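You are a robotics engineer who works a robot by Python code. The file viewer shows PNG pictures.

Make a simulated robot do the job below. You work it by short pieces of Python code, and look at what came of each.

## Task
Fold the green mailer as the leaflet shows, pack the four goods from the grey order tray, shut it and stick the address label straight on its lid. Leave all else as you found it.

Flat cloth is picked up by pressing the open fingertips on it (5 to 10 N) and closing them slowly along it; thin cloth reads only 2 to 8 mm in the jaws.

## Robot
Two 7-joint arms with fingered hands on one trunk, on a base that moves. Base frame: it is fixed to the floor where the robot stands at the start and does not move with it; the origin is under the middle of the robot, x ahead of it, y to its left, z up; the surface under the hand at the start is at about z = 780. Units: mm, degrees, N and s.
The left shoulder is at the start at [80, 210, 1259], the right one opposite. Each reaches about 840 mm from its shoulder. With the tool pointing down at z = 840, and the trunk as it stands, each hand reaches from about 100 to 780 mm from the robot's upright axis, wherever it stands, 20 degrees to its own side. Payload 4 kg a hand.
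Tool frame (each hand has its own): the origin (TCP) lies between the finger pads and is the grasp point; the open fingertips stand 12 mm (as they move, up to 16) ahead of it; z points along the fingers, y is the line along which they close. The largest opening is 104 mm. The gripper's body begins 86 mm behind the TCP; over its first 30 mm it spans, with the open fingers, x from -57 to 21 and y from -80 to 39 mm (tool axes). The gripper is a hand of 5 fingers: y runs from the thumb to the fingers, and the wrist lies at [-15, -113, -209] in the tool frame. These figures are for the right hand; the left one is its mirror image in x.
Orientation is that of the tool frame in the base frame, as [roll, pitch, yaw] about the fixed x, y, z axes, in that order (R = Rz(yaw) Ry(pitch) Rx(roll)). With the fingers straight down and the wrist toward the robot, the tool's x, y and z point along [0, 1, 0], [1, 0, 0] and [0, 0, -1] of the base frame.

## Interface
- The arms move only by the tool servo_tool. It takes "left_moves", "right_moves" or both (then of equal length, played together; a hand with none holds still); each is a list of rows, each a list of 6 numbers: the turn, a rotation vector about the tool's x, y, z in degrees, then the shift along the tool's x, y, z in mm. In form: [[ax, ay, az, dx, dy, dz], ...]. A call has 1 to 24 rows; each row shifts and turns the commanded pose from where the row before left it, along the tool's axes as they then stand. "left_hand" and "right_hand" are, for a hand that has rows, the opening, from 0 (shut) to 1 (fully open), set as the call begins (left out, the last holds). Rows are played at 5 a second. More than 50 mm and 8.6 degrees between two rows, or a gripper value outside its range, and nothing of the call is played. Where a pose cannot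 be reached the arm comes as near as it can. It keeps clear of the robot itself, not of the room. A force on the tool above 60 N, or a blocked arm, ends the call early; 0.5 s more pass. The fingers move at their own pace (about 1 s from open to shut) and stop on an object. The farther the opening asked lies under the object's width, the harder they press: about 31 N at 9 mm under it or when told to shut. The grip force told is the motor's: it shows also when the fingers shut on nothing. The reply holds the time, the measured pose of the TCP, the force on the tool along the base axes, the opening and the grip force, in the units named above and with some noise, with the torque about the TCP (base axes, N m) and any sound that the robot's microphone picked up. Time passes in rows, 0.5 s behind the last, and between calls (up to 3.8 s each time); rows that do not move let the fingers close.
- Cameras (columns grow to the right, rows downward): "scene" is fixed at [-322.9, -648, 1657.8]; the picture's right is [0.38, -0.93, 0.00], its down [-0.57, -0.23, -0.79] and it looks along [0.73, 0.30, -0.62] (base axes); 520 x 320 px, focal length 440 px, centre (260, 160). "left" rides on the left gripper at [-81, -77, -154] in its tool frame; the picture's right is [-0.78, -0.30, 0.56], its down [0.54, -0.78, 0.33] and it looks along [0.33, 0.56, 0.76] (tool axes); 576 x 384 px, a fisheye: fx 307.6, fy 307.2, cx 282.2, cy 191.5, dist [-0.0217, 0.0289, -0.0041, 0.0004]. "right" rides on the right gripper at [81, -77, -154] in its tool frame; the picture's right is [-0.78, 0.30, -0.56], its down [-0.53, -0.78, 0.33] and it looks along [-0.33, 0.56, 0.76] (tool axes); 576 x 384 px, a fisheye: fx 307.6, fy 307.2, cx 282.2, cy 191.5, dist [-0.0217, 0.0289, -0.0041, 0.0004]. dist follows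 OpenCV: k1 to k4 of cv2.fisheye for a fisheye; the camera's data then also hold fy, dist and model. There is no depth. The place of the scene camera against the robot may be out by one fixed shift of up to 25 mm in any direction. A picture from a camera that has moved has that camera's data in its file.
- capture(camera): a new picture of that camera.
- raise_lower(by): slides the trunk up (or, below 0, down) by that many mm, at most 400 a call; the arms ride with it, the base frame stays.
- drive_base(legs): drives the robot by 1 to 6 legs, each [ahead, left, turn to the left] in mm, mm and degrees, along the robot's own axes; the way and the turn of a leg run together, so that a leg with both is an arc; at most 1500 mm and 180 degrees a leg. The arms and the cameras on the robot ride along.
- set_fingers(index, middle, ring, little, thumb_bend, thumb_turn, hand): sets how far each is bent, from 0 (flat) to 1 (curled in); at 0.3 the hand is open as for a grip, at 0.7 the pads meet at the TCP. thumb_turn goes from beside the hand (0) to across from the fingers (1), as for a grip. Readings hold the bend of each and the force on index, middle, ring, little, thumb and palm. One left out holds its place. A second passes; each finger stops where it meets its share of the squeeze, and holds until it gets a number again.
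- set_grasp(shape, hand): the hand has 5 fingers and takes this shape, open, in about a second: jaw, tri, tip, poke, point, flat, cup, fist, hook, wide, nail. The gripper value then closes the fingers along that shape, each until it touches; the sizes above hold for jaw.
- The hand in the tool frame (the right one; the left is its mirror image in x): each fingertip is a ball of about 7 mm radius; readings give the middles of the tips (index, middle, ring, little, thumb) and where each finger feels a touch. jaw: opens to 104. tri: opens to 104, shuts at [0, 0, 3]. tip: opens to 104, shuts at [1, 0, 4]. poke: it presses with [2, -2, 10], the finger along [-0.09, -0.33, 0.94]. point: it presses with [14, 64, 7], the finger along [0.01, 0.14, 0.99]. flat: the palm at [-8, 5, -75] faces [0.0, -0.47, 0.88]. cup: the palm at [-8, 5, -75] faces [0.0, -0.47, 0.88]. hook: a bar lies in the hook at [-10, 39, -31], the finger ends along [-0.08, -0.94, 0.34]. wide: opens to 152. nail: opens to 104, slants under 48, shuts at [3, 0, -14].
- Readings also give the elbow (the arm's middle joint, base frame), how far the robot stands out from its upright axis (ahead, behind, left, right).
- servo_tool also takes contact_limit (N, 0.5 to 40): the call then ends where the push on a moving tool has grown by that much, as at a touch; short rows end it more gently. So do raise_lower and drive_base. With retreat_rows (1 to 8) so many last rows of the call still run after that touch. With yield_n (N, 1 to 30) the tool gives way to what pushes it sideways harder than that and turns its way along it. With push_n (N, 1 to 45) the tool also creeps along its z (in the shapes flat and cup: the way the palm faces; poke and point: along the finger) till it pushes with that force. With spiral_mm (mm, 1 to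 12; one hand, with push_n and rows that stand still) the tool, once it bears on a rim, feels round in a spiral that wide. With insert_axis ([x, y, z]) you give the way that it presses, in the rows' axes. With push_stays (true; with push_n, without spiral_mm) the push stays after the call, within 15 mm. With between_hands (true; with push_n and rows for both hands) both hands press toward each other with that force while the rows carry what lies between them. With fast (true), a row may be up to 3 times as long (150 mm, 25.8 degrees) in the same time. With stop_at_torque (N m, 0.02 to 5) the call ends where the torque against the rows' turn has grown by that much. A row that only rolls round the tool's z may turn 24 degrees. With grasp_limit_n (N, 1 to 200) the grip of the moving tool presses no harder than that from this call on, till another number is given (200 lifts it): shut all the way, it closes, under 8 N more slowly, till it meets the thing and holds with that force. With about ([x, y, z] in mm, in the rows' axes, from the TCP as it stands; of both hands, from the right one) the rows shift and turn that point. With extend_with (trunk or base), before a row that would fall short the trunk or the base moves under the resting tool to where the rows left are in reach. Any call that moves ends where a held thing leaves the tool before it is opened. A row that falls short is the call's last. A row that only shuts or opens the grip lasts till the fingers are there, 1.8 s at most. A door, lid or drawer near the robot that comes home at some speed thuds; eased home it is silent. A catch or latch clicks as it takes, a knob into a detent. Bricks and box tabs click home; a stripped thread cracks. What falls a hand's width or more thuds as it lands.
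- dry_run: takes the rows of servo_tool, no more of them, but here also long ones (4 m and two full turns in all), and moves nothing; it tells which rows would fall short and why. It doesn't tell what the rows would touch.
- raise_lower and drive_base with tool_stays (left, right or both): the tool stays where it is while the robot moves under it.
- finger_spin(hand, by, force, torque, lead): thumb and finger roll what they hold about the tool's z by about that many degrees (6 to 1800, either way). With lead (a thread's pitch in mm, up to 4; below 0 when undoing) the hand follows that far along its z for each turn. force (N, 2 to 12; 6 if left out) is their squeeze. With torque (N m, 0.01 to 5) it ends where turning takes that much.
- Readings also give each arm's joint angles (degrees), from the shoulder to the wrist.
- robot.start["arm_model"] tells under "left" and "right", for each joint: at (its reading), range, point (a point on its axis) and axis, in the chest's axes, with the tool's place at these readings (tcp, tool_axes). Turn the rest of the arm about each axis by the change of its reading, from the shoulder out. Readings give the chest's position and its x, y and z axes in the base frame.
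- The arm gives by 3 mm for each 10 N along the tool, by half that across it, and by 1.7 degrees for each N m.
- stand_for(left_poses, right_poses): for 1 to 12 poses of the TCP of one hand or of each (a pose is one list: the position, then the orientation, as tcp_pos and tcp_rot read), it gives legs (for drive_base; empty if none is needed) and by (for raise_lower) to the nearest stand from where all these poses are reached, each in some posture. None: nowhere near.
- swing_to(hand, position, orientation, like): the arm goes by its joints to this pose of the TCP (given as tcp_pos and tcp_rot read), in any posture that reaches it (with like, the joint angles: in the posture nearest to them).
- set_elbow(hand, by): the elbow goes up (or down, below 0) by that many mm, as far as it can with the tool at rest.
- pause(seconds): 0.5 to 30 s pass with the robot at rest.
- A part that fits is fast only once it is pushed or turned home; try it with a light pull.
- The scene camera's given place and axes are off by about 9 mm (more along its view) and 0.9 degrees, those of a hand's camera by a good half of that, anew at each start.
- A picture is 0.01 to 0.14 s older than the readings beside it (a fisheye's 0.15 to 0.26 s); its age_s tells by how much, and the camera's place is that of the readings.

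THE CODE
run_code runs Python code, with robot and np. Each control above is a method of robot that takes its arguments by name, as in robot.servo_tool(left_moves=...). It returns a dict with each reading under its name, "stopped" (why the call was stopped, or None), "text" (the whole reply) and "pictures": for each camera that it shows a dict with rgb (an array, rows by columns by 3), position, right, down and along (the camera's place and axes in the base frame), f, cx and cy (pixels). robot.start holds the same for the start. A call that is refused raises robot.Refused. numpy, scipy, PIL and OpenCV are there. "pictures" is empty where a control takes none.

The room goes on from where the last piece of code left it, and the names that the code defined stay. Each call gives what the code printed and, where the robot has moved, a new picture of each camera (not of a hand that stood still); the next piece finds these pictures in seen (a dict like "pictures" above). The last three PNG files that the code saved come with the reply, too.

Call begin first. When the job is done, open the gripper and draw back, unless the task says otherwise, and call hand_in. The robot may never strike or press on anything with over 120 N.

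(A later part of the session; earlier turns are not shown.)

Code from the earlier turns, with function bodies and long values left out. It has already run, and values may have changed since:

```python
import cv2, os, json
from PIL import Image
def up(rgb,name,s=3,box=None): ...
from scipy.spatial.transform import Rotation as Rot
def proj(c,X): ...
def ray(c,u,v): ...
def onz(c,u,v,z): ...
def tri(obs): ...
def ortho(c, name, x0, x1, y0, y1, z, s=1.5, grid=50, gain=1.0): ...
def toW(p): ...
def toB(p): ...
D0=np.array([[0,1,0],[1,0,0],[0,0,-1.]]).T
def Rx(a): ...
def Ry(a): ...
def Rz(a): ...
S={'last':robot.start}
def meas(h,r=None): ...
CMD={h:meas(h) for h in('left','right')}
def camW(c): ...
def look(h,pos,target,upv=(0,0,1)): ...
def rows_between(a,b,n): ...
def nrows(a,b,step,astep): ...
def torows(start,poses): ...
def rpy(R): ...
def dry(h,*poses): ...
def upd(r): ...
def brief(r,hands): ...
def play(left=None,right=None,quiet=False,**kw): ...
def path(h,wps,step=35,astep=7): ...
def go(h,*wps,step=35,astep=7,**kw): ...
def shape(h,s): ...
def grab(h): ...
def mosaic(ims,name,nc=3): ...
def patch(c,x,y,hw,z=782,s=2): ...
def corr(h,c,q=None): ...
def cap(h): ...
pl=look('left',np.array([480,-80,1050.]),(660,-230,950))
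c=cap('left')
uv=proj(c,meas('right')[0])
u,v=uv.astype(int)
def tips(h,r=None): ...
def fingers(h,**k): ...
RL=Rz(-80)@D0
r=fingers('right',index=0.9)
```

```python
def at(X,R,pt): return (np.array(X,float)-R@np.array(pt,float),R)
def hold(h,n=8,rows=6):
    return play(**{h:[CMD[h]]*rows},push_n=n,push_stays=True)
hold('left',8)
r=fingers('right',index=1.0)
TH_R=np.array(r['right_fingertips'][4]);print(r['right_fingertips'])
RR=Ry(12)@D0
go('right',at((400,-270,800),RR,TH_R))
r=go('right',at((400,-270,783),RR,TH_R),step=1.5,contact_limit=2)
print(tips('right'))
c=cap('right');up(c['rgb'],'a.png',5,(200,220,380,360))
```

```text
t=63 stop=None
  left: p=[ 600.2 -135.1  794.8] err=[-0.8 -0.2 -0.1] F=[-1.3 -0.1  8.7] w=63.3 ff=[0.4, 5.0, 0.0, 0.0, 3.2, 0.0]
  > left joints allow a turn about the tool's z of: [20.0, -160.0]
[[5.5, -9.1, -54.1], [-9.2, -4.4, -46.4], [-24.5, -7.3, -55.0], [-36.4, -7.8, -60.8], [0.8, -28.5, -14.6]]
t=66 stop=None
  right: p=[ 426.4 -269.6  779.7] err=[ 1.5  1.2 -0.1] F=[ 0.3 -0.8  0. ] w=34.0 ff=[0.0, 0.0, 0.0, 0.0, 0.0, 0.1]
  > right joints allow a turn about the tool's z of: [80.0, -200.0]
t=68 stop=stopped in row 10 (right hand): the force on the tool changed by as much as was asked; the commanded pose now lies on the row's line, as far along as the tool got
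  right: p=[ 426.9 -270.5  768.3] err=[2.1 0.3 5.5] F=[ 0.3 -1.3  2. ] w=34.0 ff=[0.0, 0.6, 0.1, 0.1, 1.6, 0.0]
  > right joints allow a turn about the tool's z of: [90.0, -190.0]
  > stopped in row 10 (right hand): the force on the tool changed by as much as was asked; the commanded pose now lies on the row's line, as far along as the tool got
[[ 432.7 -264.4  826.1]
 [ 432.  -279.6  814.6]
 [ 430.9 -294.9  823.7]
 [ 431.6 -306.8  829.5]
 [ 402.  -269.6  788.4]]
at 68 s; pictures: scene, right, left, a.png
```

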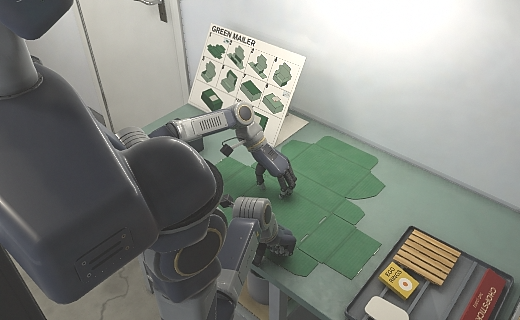

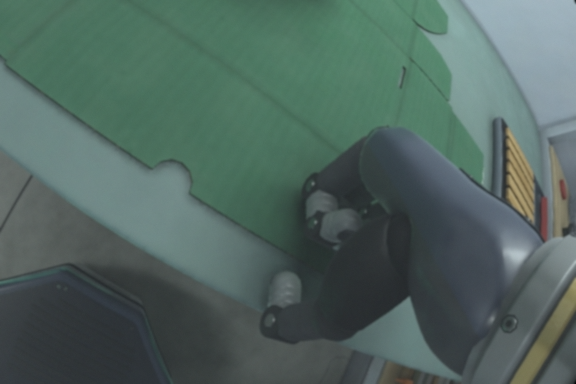

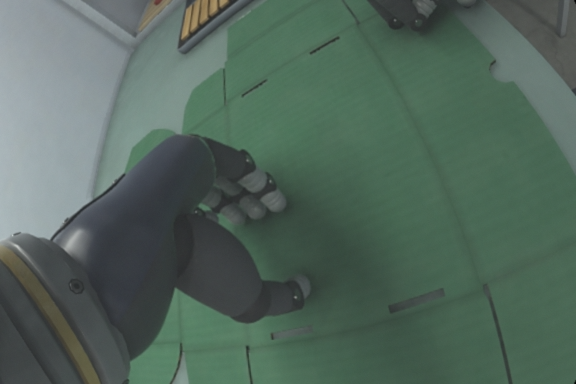

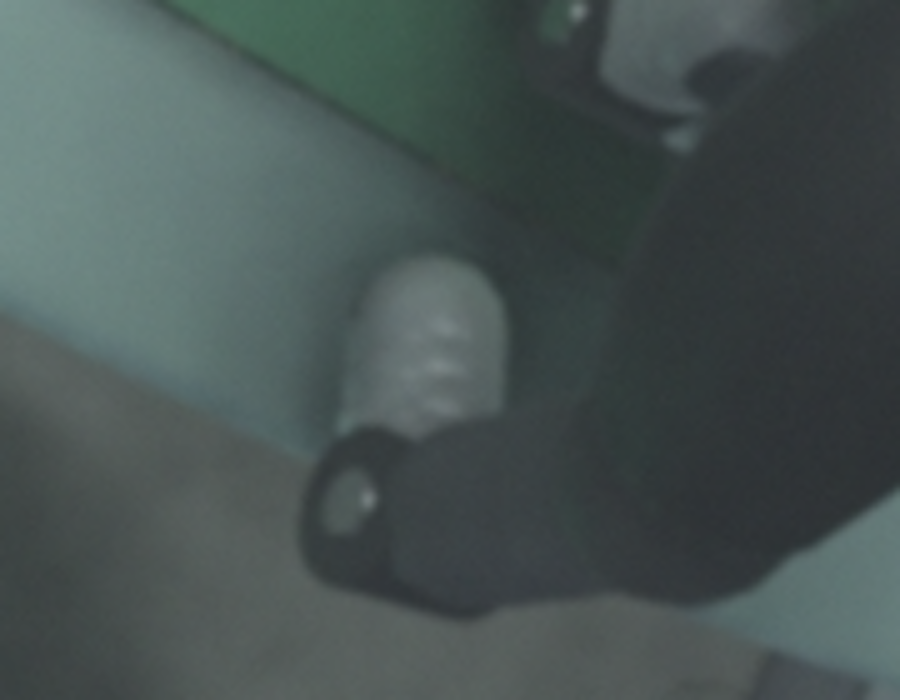

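```python
def F(h,r=None): return toW((r or S['last'])[h+'_wrist_force'])
for u in (406,409,411,413,415,417,419):
    r=play(right=[at((u,-270,788.0),RR,TH_R)]*3,quiet=True)
    print(u,tips('right')[4],F('right'),r['right_finger forces'][4],'L',F('left'))
    if F('right')[0]<-6: break
c=cap('right');up(c['rgb'],'a.png',5,(200,220,380,360))
```

```text
406 [ 405.7 -269.1  788.5] [ 0.1 -0.8  3.9] 2.8 L [-0.4 -0.4  7. ]
409 [ 409.2 -267.9  789.6] [-1.4 -0.4  3.4] 2.6 L [ 0.1 -1.2  8.5]
411 [ 411.2 -267.7  787.8] [-1.6  0.2  3.5] 2.6 L [-0.  -1.1  8.1]
413 [ 412.7 -267.6  788.8] [-2.2 -1.1  3.5] 2.6 L [-0.1 -1.3  7.5]
415 [ 414.1 -267.6  787.5] [-1.6  0.1  4.1] 2.6 L [-0.3 -1.   7.7]
417 [ 415.4 -268.2  788.3] [-3.2 -1.1  4. ] 4.6 L [ 1.5 -2.   7.4]
419 [ 416.  -269.8  789.8] [-4.8 -0.9  5.9] 6.3 L [ 1.2 -0.9  7.6]
at 74 s; pictures: scene, right, left, a.png
```

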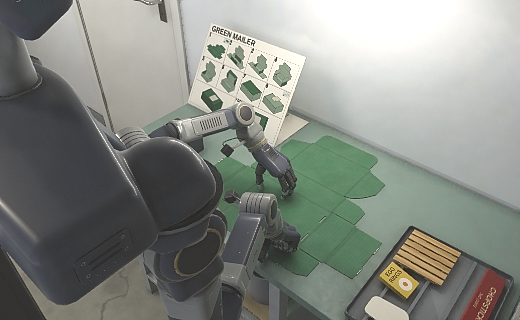

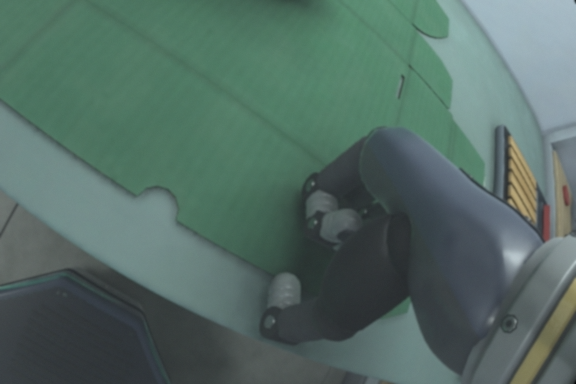

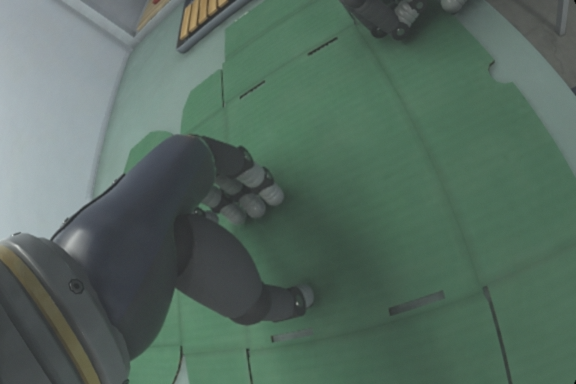

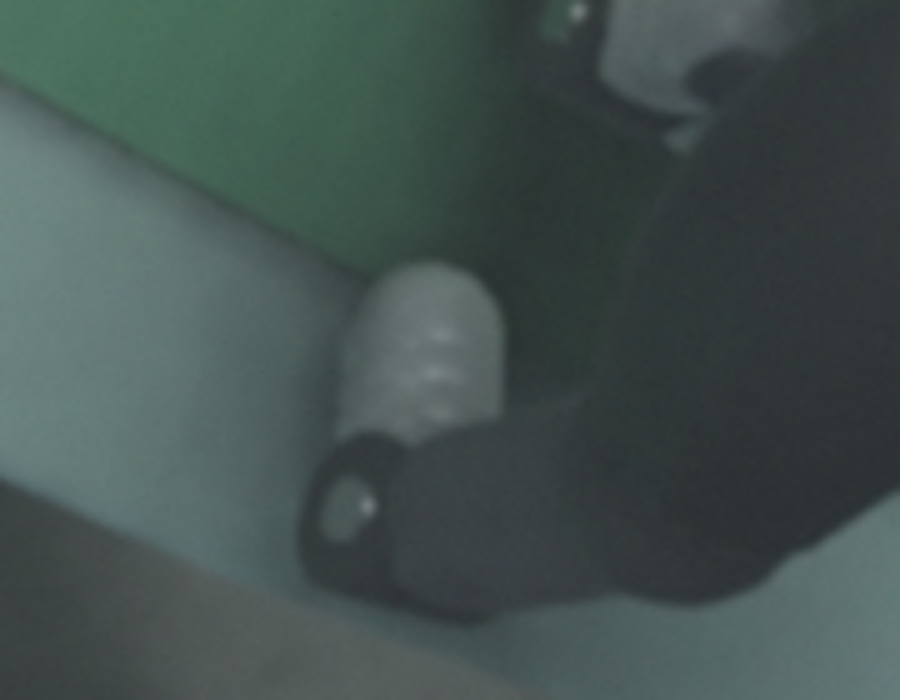

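```python
for u,z in ((419,791),(419.5,795),(420,800),(421.5,806)):
    r=play(right=[at((u,-270,z),RR,TH_R)]*3,quiet=True)
    print(u,tips('right')[4],F('right'),r['right_finger forces'][4],'L',F('left'))
c=cap('right');up(c['rgb'],'a.png',3,(0,100,380,360))
```

```text
t=75 stop=stopped in row 3 (right hand): the held thing left the tool; the commanded pose is now the measured one
  right: p=[ 443.9 -269.3  769.8] err=[ 0.   1.5 -1. ] F=[-0.5 -0.4 -0.5] w=34.3 ff=[0.1, 0.0, 0.0, 0.1, 1.3, 0.0]
  > right joints allow a turn about the tool's z of: [150.0, -160.0]
  > stopped in row 3 (right hand): the held thing left the tool; the commanded pose is now the measured one
419 [ 418.5 -267.7  789.3] [-0.5 -0.4 -0.5] 1.3 L [ 1.2 -0.8  8.2]
419.5 [ 419.4 -270.2  794.4] [0.1 0.8 0.2] 0.1 L [-0.1 -2.5  8.1]
420 [ 418.4 -268.9  798.4] [ 0.3 -0.3  0.1] 0.1 L [-0.3 -0.1  6.9]
421.5 [ 419.5 -268.9  804.6] [ 0.4 -0.2 -0.7] 0.1 L [0.6 0.  7.8]
at 77 s; pictures: scene, right, a.png
```

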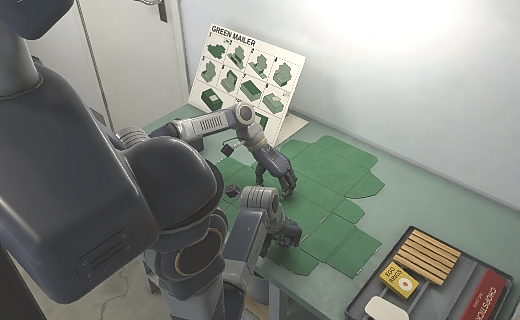

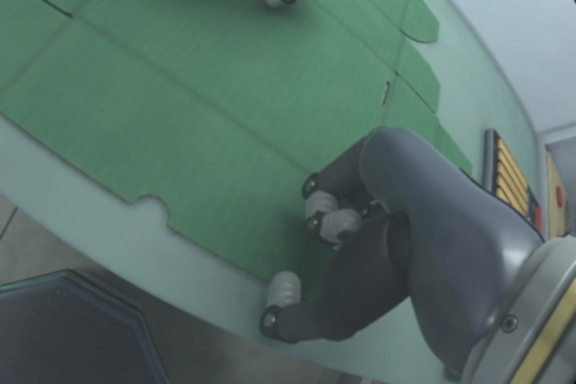

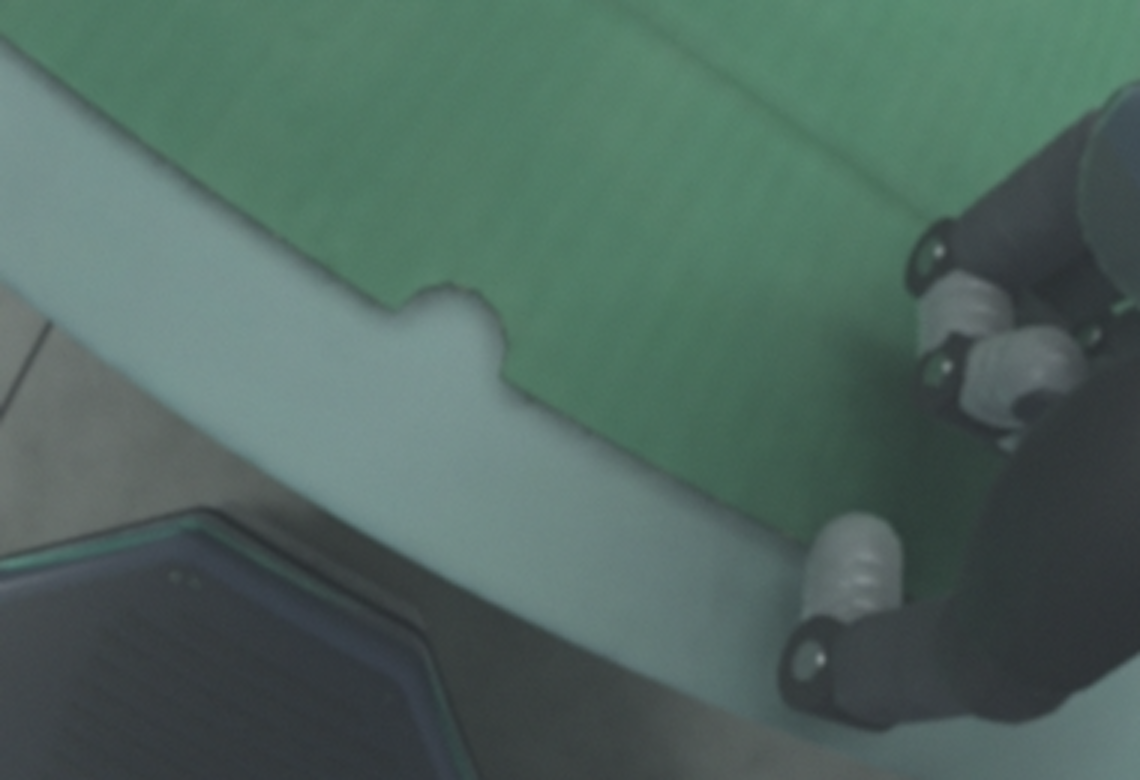

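```python
def touch(h,X,R,pt,lim=1.5,depth=14):
    go(h,at(X,R,pt),quiet=True)
    import io,contextlib
    with contextlib.redirect_stdout(io.StringIO()):
        r=go(h,at(np.array(X)-[0,0,depth],R,pt),step=1.0,contact_limit=lim)
    zs=[];
    for k in range(4):
        r=upd(robot.pause(seconds=0.5));p,Q=meas(h);zs.append(p+Q@np.array(pt))
    return np.mean(zs,0),F(h),r
for a in (-10,0,12,30,45):
    R=Ry(a)@D0
    go('right',at((402,-270,803),R,TH_R),quiet=True)
    X,f,r=touch('right',(402,-270,795),R,TH_R)
    print(a,X,f,r['right_fingertips'][4],[l for l in r['text'].split('\n') if 'touch' in l])
    go('right',at((402,-270,803),R,TH_R),quiet=True)
```

```text
-10 [ 401.5 -268.6  788.4] [ 0.  -0.9 -0.2] [1.7, -28.9, -13.7] ['left_touch: [[-9.1, 40.3, 11.2], [7.4, 37.2, 11.7], -, -, [-4.1, -40.3, 12.3]]', 'right_touch: [-, -, -, -, [-3.5, -31.2, -6.9]]']
0 [ 401.4 -270.9  787.3] [ 0.  -0.1  1.1] [1.7, -28.9, -13.7] ['left_touch: [[-8.4, 41.1, 10.8], [7.0, 37.3, 11.5], -, -, [-3.8, -40.0, 12.6]]', 'right_touch: [-, -, -, -, [-0.7, -24.5, -6.9]]']
12 [ 400.7 -271.7  788.4] [-0.9  0.8  1.1] [1.7, -28.9, -13.7] ['left_touch: [[-9.3, 40.6, 10.6], [7.0, 36.5, 11.9], -, -, [-3.9, -40.8, 11.9]]', 'right_touch: [-, [-11.9, 33.8, -22.4], -, -, [-1.2, -23.3, -7.3]]']
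30 [ 408.  -268.4  805.9] [-0.5  0.5  4.4] [1.7, -28.9, -13.7] ['left_touch: [[-10.3, 40.1, 11.5], [7.3, 37.1, 12.0], -, -, [-3.3, -40.3, 11.1]]', 'right_touch: [-, [-11.8, 34.9, -23.0], -, -, -]']
45 [ 421.2 -269.5  816.4] [ 0.7  1.1 10.3] [1.7, -28.9, -13.7] ['left_touch: [[-9.4, 41.0, 11.3], [7.0, 37.4, 11.8], -, -, [-4.0, -40.5, 11.3]]', 'right_touch: [-, [-12.0, 34.7, -24.1], -, -, -]']
at 107 s; pictures: scene, right
```

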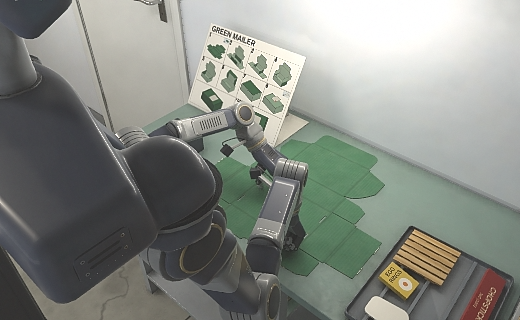

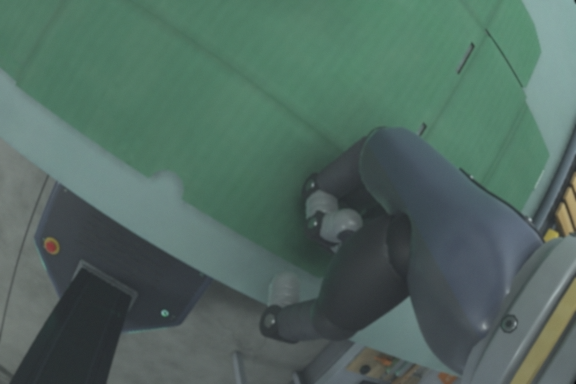

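```python
go('right',(CMD['right'][0]+[0,0,30],None),quiet=True)
RR=Ry(2)@D0
TH_R=np.array(S['last']['right_fingertips'][4])
go('right',at((402,-270,815),RR,TH_R),at((402,-270,795),RR,TH_R),quiet=True)
go('right',at((404,-270,786.5),RR,TH_R),step=2,quiet=True)
def touchW(h):
    r=S['last'];p,R=meas(h)
    for l in r['text'].split('\n'):
        if l.startswith(h+'_touch'):
            t=eval(l.split(':')[1].replace('-,','None,').replace('-]','None]'))
            return [None if x is None else np.round(p+R@np.array(x),1).tolist() for x in t]
for u,z in ((407,786.5),(410,786.5),(412,786.5),(414,786.5),(416,786.5),(418,786.5),(419,788),(419,789.5),(419,791),(419.5,794),(420,799)):
    r=play(right=[at((u,-270,z),RR,TH_R)]*3,quiet=True)
    print(u,z,tips('right')[4],F('right'),r['right_finger forces'][4],touchW('right'),'L',F('left'))
```

```text
407 786.5 [ 404.8 -269.6  786.1] [-2.4  0.5  9.4] 9.4 [None, None, None, None, [409.9, -274.5, 778.6]] L [ 0.5 -1.5  7.2]
410 786.5 [ 408.  -268.7  786.3] [-2.5  1.  10.2] 9.5 [None, None, None, None, [413.4, -272.8, 779.4]] L [ 1.  -0.1  7. ]
412 786.5 [ 408.6 -268.7  786.7] [-2.5 -0.4  9.5] 10.0 [None, None, None, None, [414.3, -273.2, 779.2]] L [-0.7 -1.4  6.9]
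414 786.5 [ 411.5 -269.3  786.4] [-2.5 -0.1  9.6] 9.9 [None, None, None, None, [416.4, -273.8, 779.3]] L [ 0.9 -1.4  7.7]
416 786.5 [ 414.6 -269.7  786.2] [-3.7 -0.7  9. ] 9.4 [None, None, None, None, [419.8, -274.4, 779.6]] L [ 2.  -1.3  6.4]
418 786.5 [ 415.8 -269.1  788. ] [-2.7 -0.4  8. ] 10.1 [None, None, None, None, [421.1, -272.7, 781.4]] L [ 0.8 -0.7  9.5]
419 788 [ 416.4 -269.3  788.1] [-4.6  0.1  7.6] 9.8 [None, None, None, None, [421.7, -271.5, 782.1]] L [ 0.7 -0.8  6.4]
419 789.5 [ 415.1 -270.4  786.9] [-2.9 -0.1  4. ] 5.7 [None, None, None, None, [420.1, -273.2, 781.7]] L [-0.3 -0.4 10.5]
419 791 [ 415.2 -270.5  787.1] [-1.4  0.1  1.6] 2.2 [None, None, None, None, [419.7, -271.0, 781.3]] L [ 0.1 -0.8  7.3]
419.5 794 [ 417.4 -271.2  789.1] [-2.4 -0.2 -1.2] 1.5 [None, None, None, None, [422.1, -274.5, 782.0]] L [0.9 0.3 6.8]
420 799 [ 417.6 -270.7  795.7] [ 0.5 -0.   0.3] 0.1 None L [-0.6 -0.8  9.1]
at 119 s; pictures: scene, right
```

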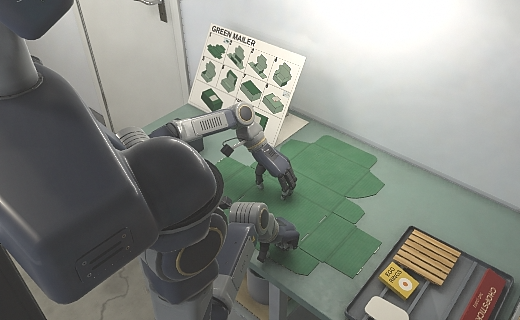

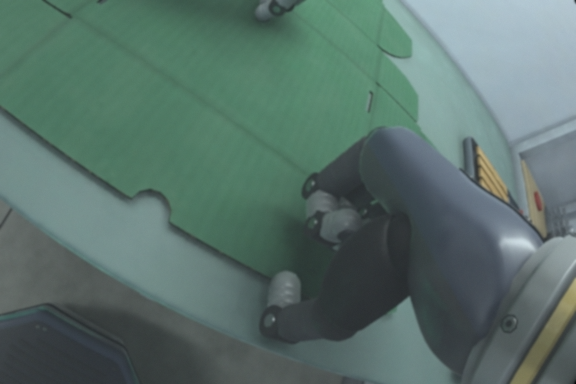

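```python
def sync(h,n=4):
    ps=[];Rs=[]
    for k in range(n):
        upd(robot.pause(seconds=0.5));p,R=meas(h);ps.append(p);Rs.append(R)
    p=np.mean(ps,0);R=Rot.from_matrix(Rs).mean().as_matrix()
    d=p-CMD[h][0];CMD[h]=(p,R);return d
go('right',((440,-300,830),None),((440,-380,930),D0),quiet=True)
print(sync('right'))
p,R=CMD['left']
r=play(left=path('left',[(p+[-75,0,0],R)],step=6),push_n=7,push_stays=True)
c=cap('right');ortho(c,'a.png',300,950,-520,140,782,1.5)
```

```text
[ 0.2 -0.4 -5.5]
t=125 stop=None
  left: p=[ 527.2 -135.4  794.4] err=[ 2.  -0.2 -0.4] F=[ 3.9 -1.4  6.9] w=61.0 ff=[1.2, 1.3, 0.1, 0.1, 5.2, 0.1]
  > left joints allow a turn about the tool's z of: [60.0, -200.0]
at 125 s; pictures: scene, right, left, a.png
```

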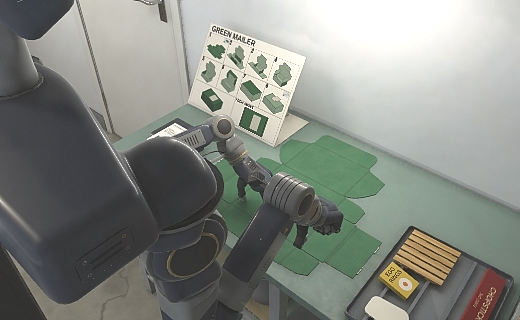

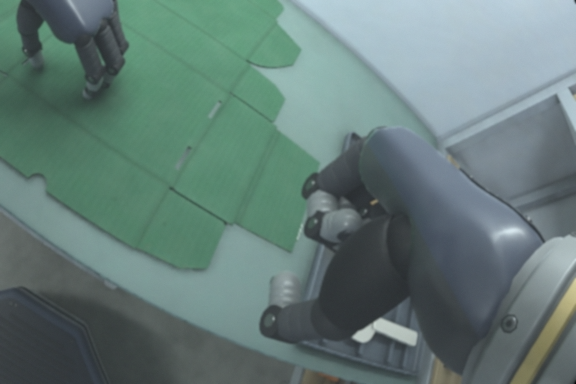

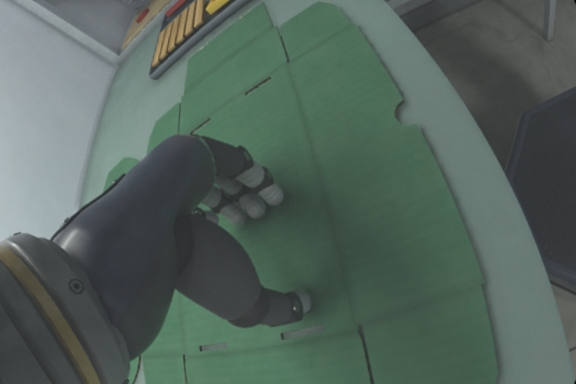

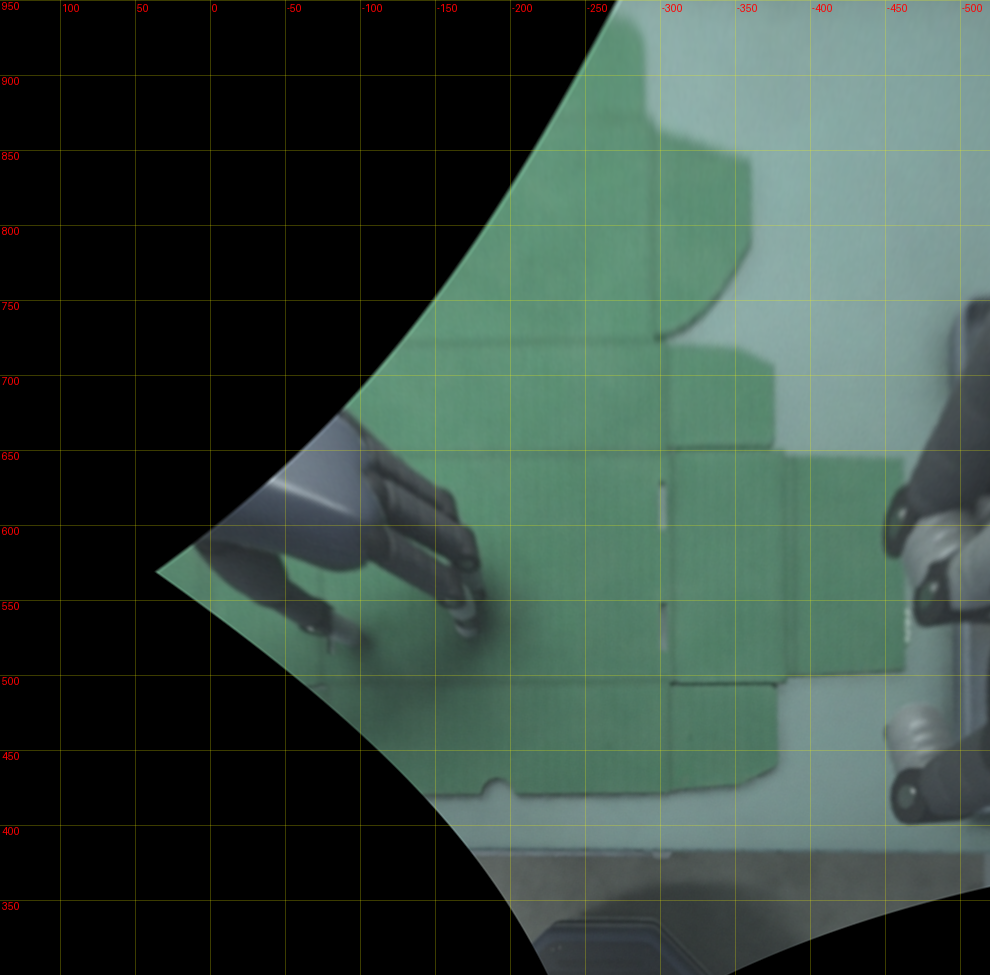

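```python
go('left',(CMD['left'][0]+[0,0,60],None),quiet=True)
r=shape('left','flat');print(r['left_fingertips'],r['left_bend'])
sync('left',3)
FL=np.array(r['left_fingertips'])
RL=Rz(-75)@D0
go('left',at((600,-191,810),RL,FL[1]))
print(tips('left'))
```

```text
[[-10.7, 91.7, -20.7], [11.3, 99.8, -12.8], [32.4, 92.2, -18.2], [52.8, 71.7, -32.5], [-45.0, 54.9, -47.2]] [0.04, 0.05, 0.05, 0.06, 0.33, 0.02]
t=130 stop=None
  left: p=[563.2 -96.1 797.6] err=[-0.   1.4  0.4] F=[-0.2  0.3 -0.7] w=0.0 ff=[0.1, 0.0, 0.0, 0.1, 0.1, 0.1]
  > left joints allow a turn about the tool's z of: [50.0, -180.0]
[[ 576.6 -191.5  823. ]
 [ 602.  -196.3  817.8]
 [ 619.7 -182.6  821.7]
 [ 636.2 -155.4  833.4]
 [ 538.5 -161.   844.9]]
at 130 s; pictures: scene, left
```

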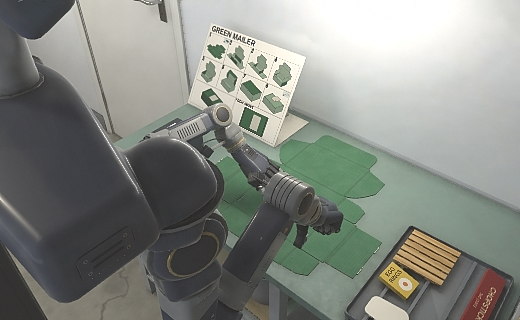

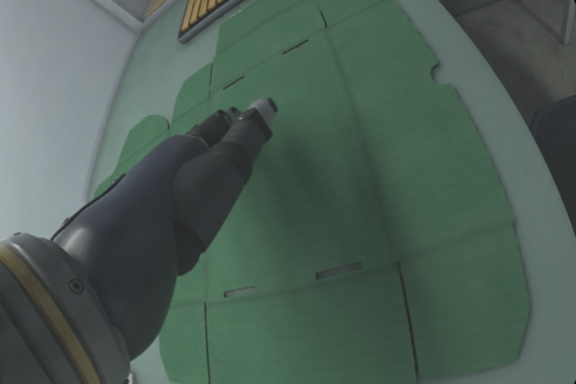

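```python
r=fingers('left',index=0.07,middle=0.02,ring=0.06,little=0.14);print(r['left_fingertips'],r['left_bend'])
r=go('left',(CMD['left'][0]+[0,0,-40],None),step=3,contact_limit=3)
print(tips('left'),touchW('left'))
```

```text
[[-11.1, 88.9, -17.2], [10.7, 102.8, -16.5], [32.3, 91.3, -17.1], [50.7, 66.1, -27.1], [-41.0, 56.3, -46.9]] [0.07, 0.02, 0.06, 0.14, 0.7, 0.0]
t=133 stop=stopped in row 11 (left hand): the force on the tool changed by as much as was asked; the commanded pose now lies on the row's line, as far along as the tool got
  left: p=[563.6 -99.1 772.1] err=[ 0.4 -1.6 14.9] F=[-0.3 -0.2  1.9] w=39.5 ff=[1.1, 0.8, 0.0, 0.0, 0.0, 0.1]
  > left joints allow a turn about the tool's z of: [40.0, -180.0]
  > stopped in row 11 (left hand): the force on the tool changed by as much as was asked; the commanded pose now lies on the row's line, as far along as the tool got
[[ 577.4 -186.   788.6]
 [ 600.3 -195.6  789.1]
 [ 617.4 -179.6  789. ]
 [ 629.7 -149.9  799.2]
 [ 538.8 -163.1  819.4]] [[577.2, -186.8, 782.9], [600.1, -196.1, 782.4], None, None, None]
at 133 s; pictures: scene, left
```

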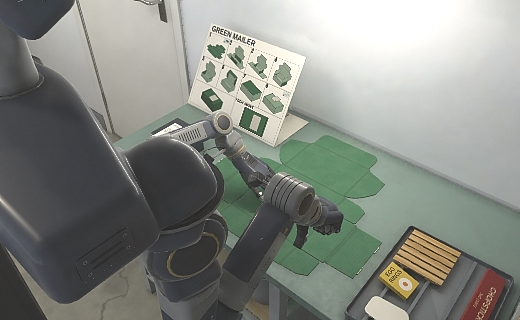

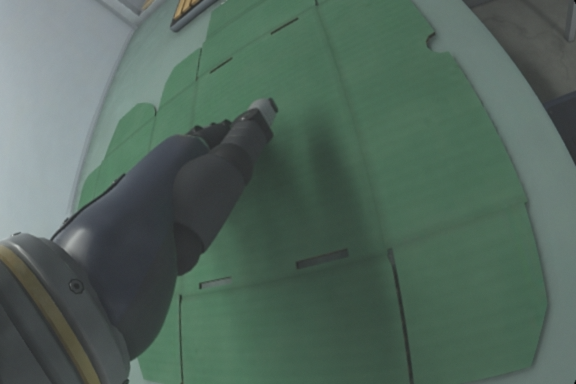

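```python
p,R=CMD['left']
r=play(left=[(p+[0,0,-1.5],R)]*3)
p,R=CMD['left']
r=play(left=path('left',[(p+[-70,0,0],R)],step=6))
c=cap('right');ortho(c,'a.png',300,950,-520,140,782,1.5)
```

```text
t=134 stop=None
  left: p=[564.  -96.6 770.7] err=[0.4 2.5 0.1] F=[-0.1 -0.8  1.8] w=40.6 ff=[0.1, 1.0, 0.7, 0.0, 0.0, 0.0]
  > left joints allow a turn about the tool's z of: [40.0, -170.0]
t=137 stop=None
  left: p=[494.3 -98.3 770.7] err=[0.6 0.8 0.1] F=[-0.1  0.1  1.2] w=39.0 ff=[0.1, 0.8, 1.1, 0.1, 0.0, 0.0]
  > left joints allow a turn about the tool's z of: [110.0, -220.0]
at 137 s; pictures: scene, left, a.png
```

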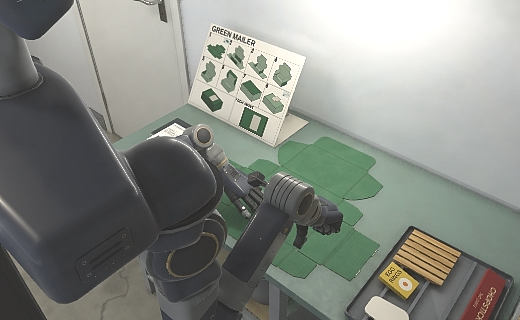

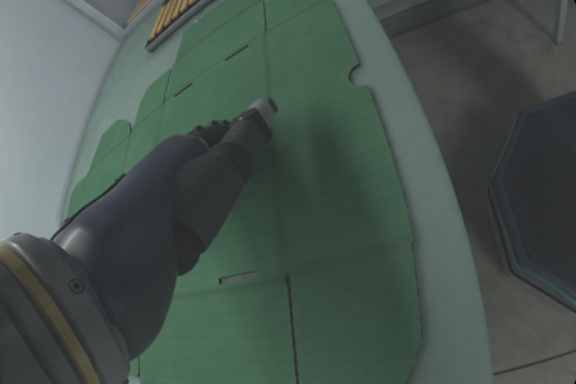

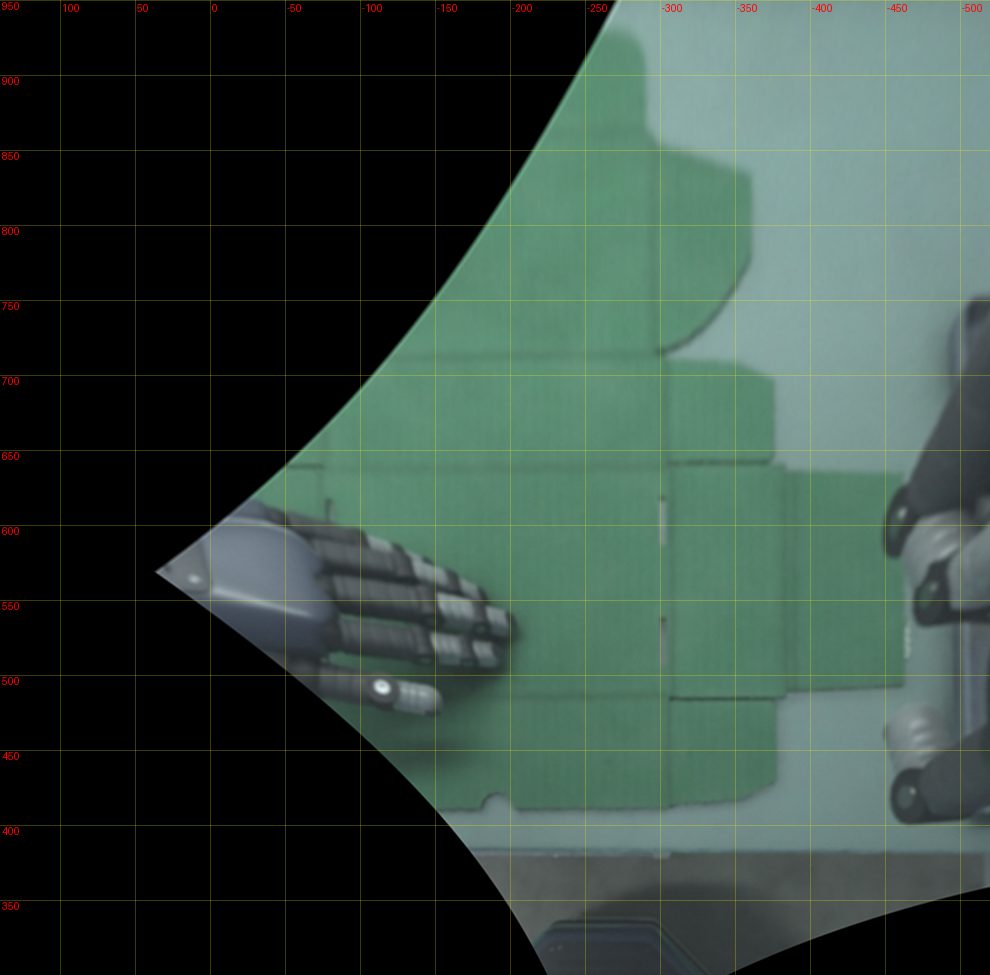

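```python
def press(h,n,d=(0,0,-1),maxd=20,gain=0.6):
    d=np.array(d,float);tot=0
    for k in range(12):
        r=play(**{h:[CMD[h]]*3},quiet=True);f=-F(h)@d
        if abs(f-n)<1 : break
        s=float(np.clip((n-f)*gain,-3,3));tot+=s
        if tot>maxd: break
        play(**{h:[(CMD[h][0]+d*s,CMD[h][1])]},quiet=True)
    print('press',h,round(tot,1),F(h),r[h+'_finger forces'])
p,R=CMD['left']
go('left',(p+[0,0,15],R),(p+[65,0,15],R),(p+[65,0,0],R),quiet=True)
press('left',7)
p,R=CMD['left']
r=play(left=path('left',[(p+[-62,0,0],R)],step=5))
c=cap('right');ortho(c,'a.png',300,950,-520,140,782,1.5)
```

```text
press left 6.8 [-0.4  0.5  6.7] [0.0, 6.1, 0.0, 0.1, 0.0, 0.1]
t=152 stop=None
  left: p=[499.4 -97.7 769.3] err=[2.7 1.3 5.5] F=[ 2.7 -0.3  9.1] w=39.1 ff=[0.0, 9.2, 0.0, 0.1, 0.0, 0.0]
  > left joints allow a turn about the tool's z of: [100.0, -220.0]
at 152 s; pictures: scene, left, a.png
```

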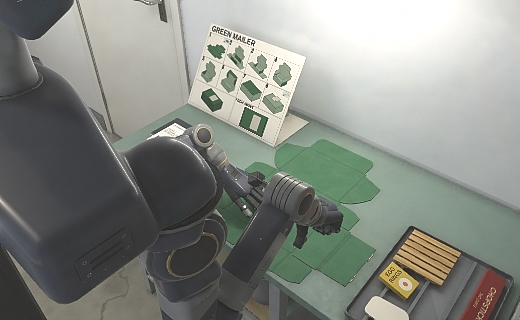

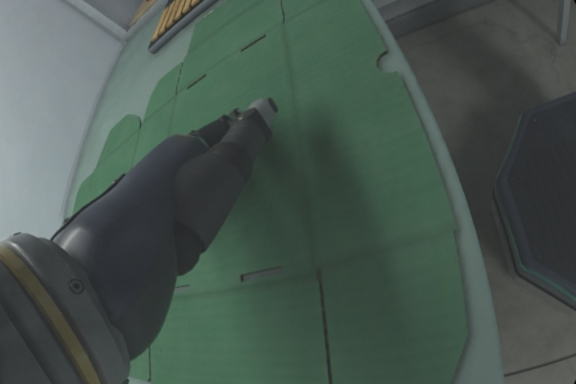

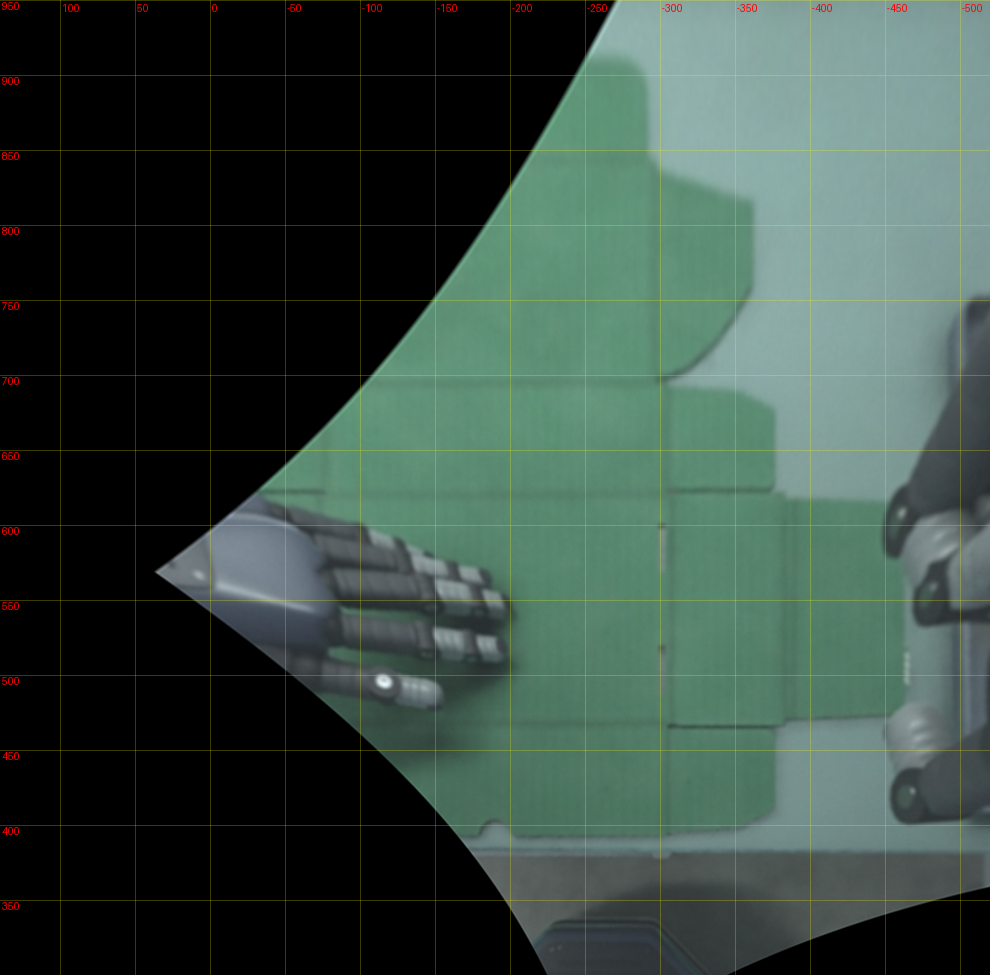

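```python
def T4(R=np.eye(3),p=(0,0,0)):
    T=np.eye(4);T[:3,:3]=R;T[:3,3]=p;return T
B=dict(u=543,v=-191.5,yaw=0,z=782,pitch=0,roll=0,front=0,back=0,lid=0,tuck=0,wl=0,wr=0,efl=0,efr=0,ebl=0,ebr=0,sl=0,sr=0,il=0,ir=0)
def frames(b):
    # each panel frame: x away from hinge, y along hinge, z inner normal
    def ch(T,p,yaw,ang): return T@T4(Rz(yaw)@Ry(-ang),p)
    Fm={};T=Fm['base']=T4(Rz(b['yaw'])@Ry(b['pitch'])@Rx(b['roll']),(b['u'],b['v'],b['z']))
    Fm['front']=ch(T,(-76,0,0),180,b['front']);Fm['back']=ch(T,(76,0,0),0,b['back'])
    Fm['lid']=ch(Fm['back'],(76,0,0),0,b['lid']);Fm['tuck']=ch(Fm['lid'],(149,0,0),0,b['tuck'])
    Fm['wl']=ch(Fm['lid'],(0,106.5,0),90,b['wl']);Fm['wr']=ch(Fm['lid'],(0,-106.5,0),-90,b['wr'])
    Fm['ebl']=ch(Fm['back'],(0,114.5,0),90,b['ebl']);Fm['ebr']=ch(Fm['back'],(0,-114.5,0),-90,b['ebr'])
    Fm['efr']=ch(Fm['front'],(0,114.5,0),90,b['efr']);Fm['efl']=ch(Fm['front'],(0,-114.5,0),-90,b['efl'])
    for s,sg in(('l',1),('r',-1)):
        Fm['s'+s]=ch(T,(0,sg*117.5,0),90*sg,b['s'+s]);Fm['p'+s]=ch(Fm['s'+s],(76,0,0),0,b['i'+s]/2);Fm['i'+s]=ch(Fm['p'+s],(7,0,0),0,b['i'+s]/2)
    return Fm
ear=np.array([(0,3),(72,3),(72,57),(50,69),(0,72)],float);wing=np.array([(0,2),(15,6),(35,21),(52,43),(65,66),(65,119),(0,141)],float);fl=np.array([1,-1])
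def rect(l,w): return np.array([(0,-w),(l,-w),(l,w),(0,w)],float)
POLY=dict(base=np.array([(-76,-117.5),(76,-117.5),(76,117.5),(-76,117.5)]),front=rect(76,114.5),back=rect(76,114.5),lid=rect(149,106.5),
 tuck=np.array([(0,-101),(52,-101),(64,-96),(69,-84),(69,84),(64,96),(52,101),(0,101)],float),wl=wing*fl,wr=wing,ebl=ear*fl,ebr=ear,efr=ear*fl,efl=ear,
 sl=rect(76,77),sr=rect(76,77),pl=rect(7,74),pr=rect(7,74),il=np.array([(0,-74),(71,-71),(71,71),(0,74)],float),ir=np.array([(0,-74),(71,-71),(71,71),(0,74)],float))
def pt(name,x,y,z=0,b=None): return (frames(b or B)[name]@np.array([x,y,z,1.]))[:3]
def edges(b,names=None,n=8):
    Fm=frames(b);out=[]
    for k,Pg in POLY.items():
        if names and k not in names: continue
        Q=np.vstack([np.linspace(Pg[i],Pg[(i+1)%len(Pg)],n) for i in range(len(Pg))])
        out.append((k,(np.c_[Q,np.zeros(len(Q)),np.ones(len(Q))]@Fm[k].T)[:,:3]))
    return out
def over(c,name,b=None,s=2.5,names=None,pts=(),gain=1.25,box=None):
    im=np.clip(cv2.resize(c['rgb'],None,fx=s,fy=s,interpolation=cv2.INTER_CUBIC).astype(float)*gain,0,255).astype(np.uint8)
    if b is not False:
      for k,X in edges(b or B,names):
        uv=(proj(c,X)+.5)*s-.5;ok=(X-c['position'])@c['along']>0
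        for i in range(len(uv)-1):
            if ok[i] and ok[i+1]: cv2.line(im,tuple(int(x) for x in uv[i]*4),tuple(int(x) for x in uv[i+1]*4),(255,60,60),1,cv2.LINE_AA,2)
    for X in pts: cv2.circle(im,tuple(int(x) for x in (proj(c,X)+.5)*s),4,(255,255,0),1)
    if box: im=im[int(box[1]*s):int(box[3]*s),int(box[0]*s):int(box[2]*s)]
    Image.fromarray(im).save(name)
def slot_u(c):
    im=ortho(c,None,400,660,-306,-298,782,2).astype(float);g=(im[...,1]-im[...,0]).mean(1);g=g-cv2.GaussianBlur(g[:,None],(0,0),40)[:,0]
    k=np.zeros(226);k[:62]=1;k[-62:]=1;k-=k.mean();m=np.correlate(-g,k,'valid');return 660-(m.argmax()+113)/2
print(slot_u(c))
p,R=CMD['left']
go('left',(p+[0,0,20],R),(p+[60,0,20],R),quiet=True)
fingers('left',index=0.08,middle=0.03,ring=0.07,little=0.14);print(tips('left'))
go('left',(p+[60,0,3],R),quiet=True)
press('left',8)
for k in range(5):
    p,R=CMD['left']
    r=play(left=path('left',[(p+[-8,0,0],R)],step=2),quiet=True)
    print(F('left'),r['left_finger forces'],touchW('left'),slot_u(cap('right')))
```

```text
545.0
[[ 569.6 -186.6  801.4]
 [ 593.9 -196.3  802.4]
 [ 612.  -181.5  804.4]
 [ 622.6 -150.1  812.7]
 [ 531.4 -164.   833. ]]
press left 3.3 [-0.   0.3  7.6] [0.0, 6.0, 1.7, 0.0, 0.0, 0.0]
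[2.1 0.2 7.7] [0.0, 4.3, 3.3, 0.0, 0.0, 0.1] [None, [584.9, -195.7, 784.2], [606.9, -177.7, 783.5], None, None] 537.5
[ 0.6 -0.5  7.4] [0.0, 5.0, 2.6, 0.0, 0.0, 0.0] [None, [575.7, -197.1, 782.9], [597.6, -179.1, 783.2], None, None] 537.0
[ 2.5 -0.5  9.6] [0.0, 5.7, 3.2, 0.0, 0.1, 0.1] [None, [570.1, -196.7, 783.9], [591.9, -177.9, 783.3], None, None] 539.5
[ 1.5 -0.4  8.6] [0.0, 6.0, 2.1, 0.1, 0.1, 0.1] [None, [564.8, -194.7, 783.3], [584.4, -177.8, 782.7], None, None] 539.5
[ 2.  -1.5  9. ] [0.0, 5.0, 3.8, 0.0, 0.0, 0.0] [None, [557.8, -196.2, 781.9], [572.7, -176.7, 782.7], None, None] 537.0
at 171 s; pictures: scene, left
```

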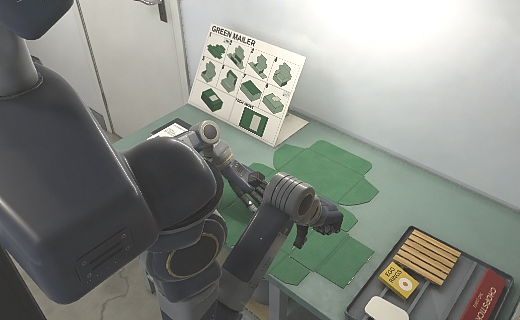

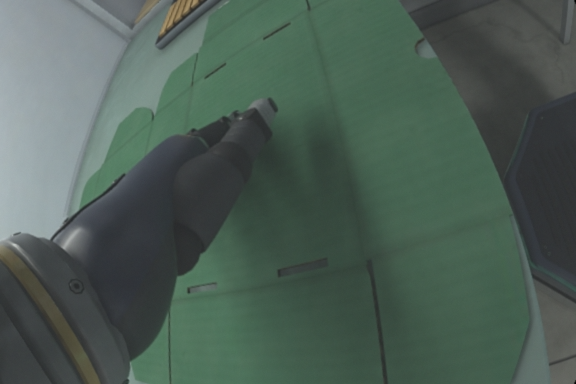

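```python
go('left',(CMD['left'][0]+[0,0,50],None),quiet=True)
go('left',((560,-40,860),D0),quiet=True)
r=shape('left','poke');print(r['left_fingertips'],r['left_bend'])
r=shape('right','poke');print(r['right_fingertips'],r['right_bend'])
PK={h:np.array(r[h+'_fingertips'][0]) for h in CMD}
play(left=path('left',[at((706,-32,830),D0,PK['left'])]),right=path('right',[at((706,-351,830),D0,PK['right'])]))
print(sync('left'),sync('right'))
B.update(u=538)
over(cap('left'),'a.png');over(cap('right'),'b.png')
```

```text
[[-2.4, 4.0, 4.3], [9.0, -4.0, -42.6], [25.2, -7.5, -52.7], [39.5, -8.7, -55.9], [-11.0, 1.0, -39.2]] [0.69, 0.9, 0.93, 0.93, 1.0, 0.93]
[[0.8, 5.8, 5.3], [-8.7, -4.3, -45.6], [-24.9, -6.9, -51.9], [-39.1, -8.5, -56.8], [9.8, -0.1, -39.6]] [0.66, 0.92, 0.93, 0.93, 1.0, 0.95]
t=180 stop=None
  left: p=[706.5 -27.9 832.5] err=[ 2.   1.5 -0.7] F=[ 0.2 -0.7 -0.2] w=0.2 ff=[0.0, 0.0, 0.1, 0.0, 0.1, 0.0]
  right: p=[ 701.5 -352.7  834. ] err=[ 1.3 -0.9 -1.3] F=[ 0.2  0.7 -0.1] w=0.0 ff=[0.0, 0.0, 0.0, 0.0, 0.1, 0.0]
  > left joints allow a turn about the tool's z of: [50.0, -60.0]
  > right joints allow a turn about the tool's z of: [60.0, -50.0]
[ 1.1  1.3 -0.3] [ 1.  -0.9 -1.1]
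at 184 s; pictures: scene, right, left, a.png, b.png
```

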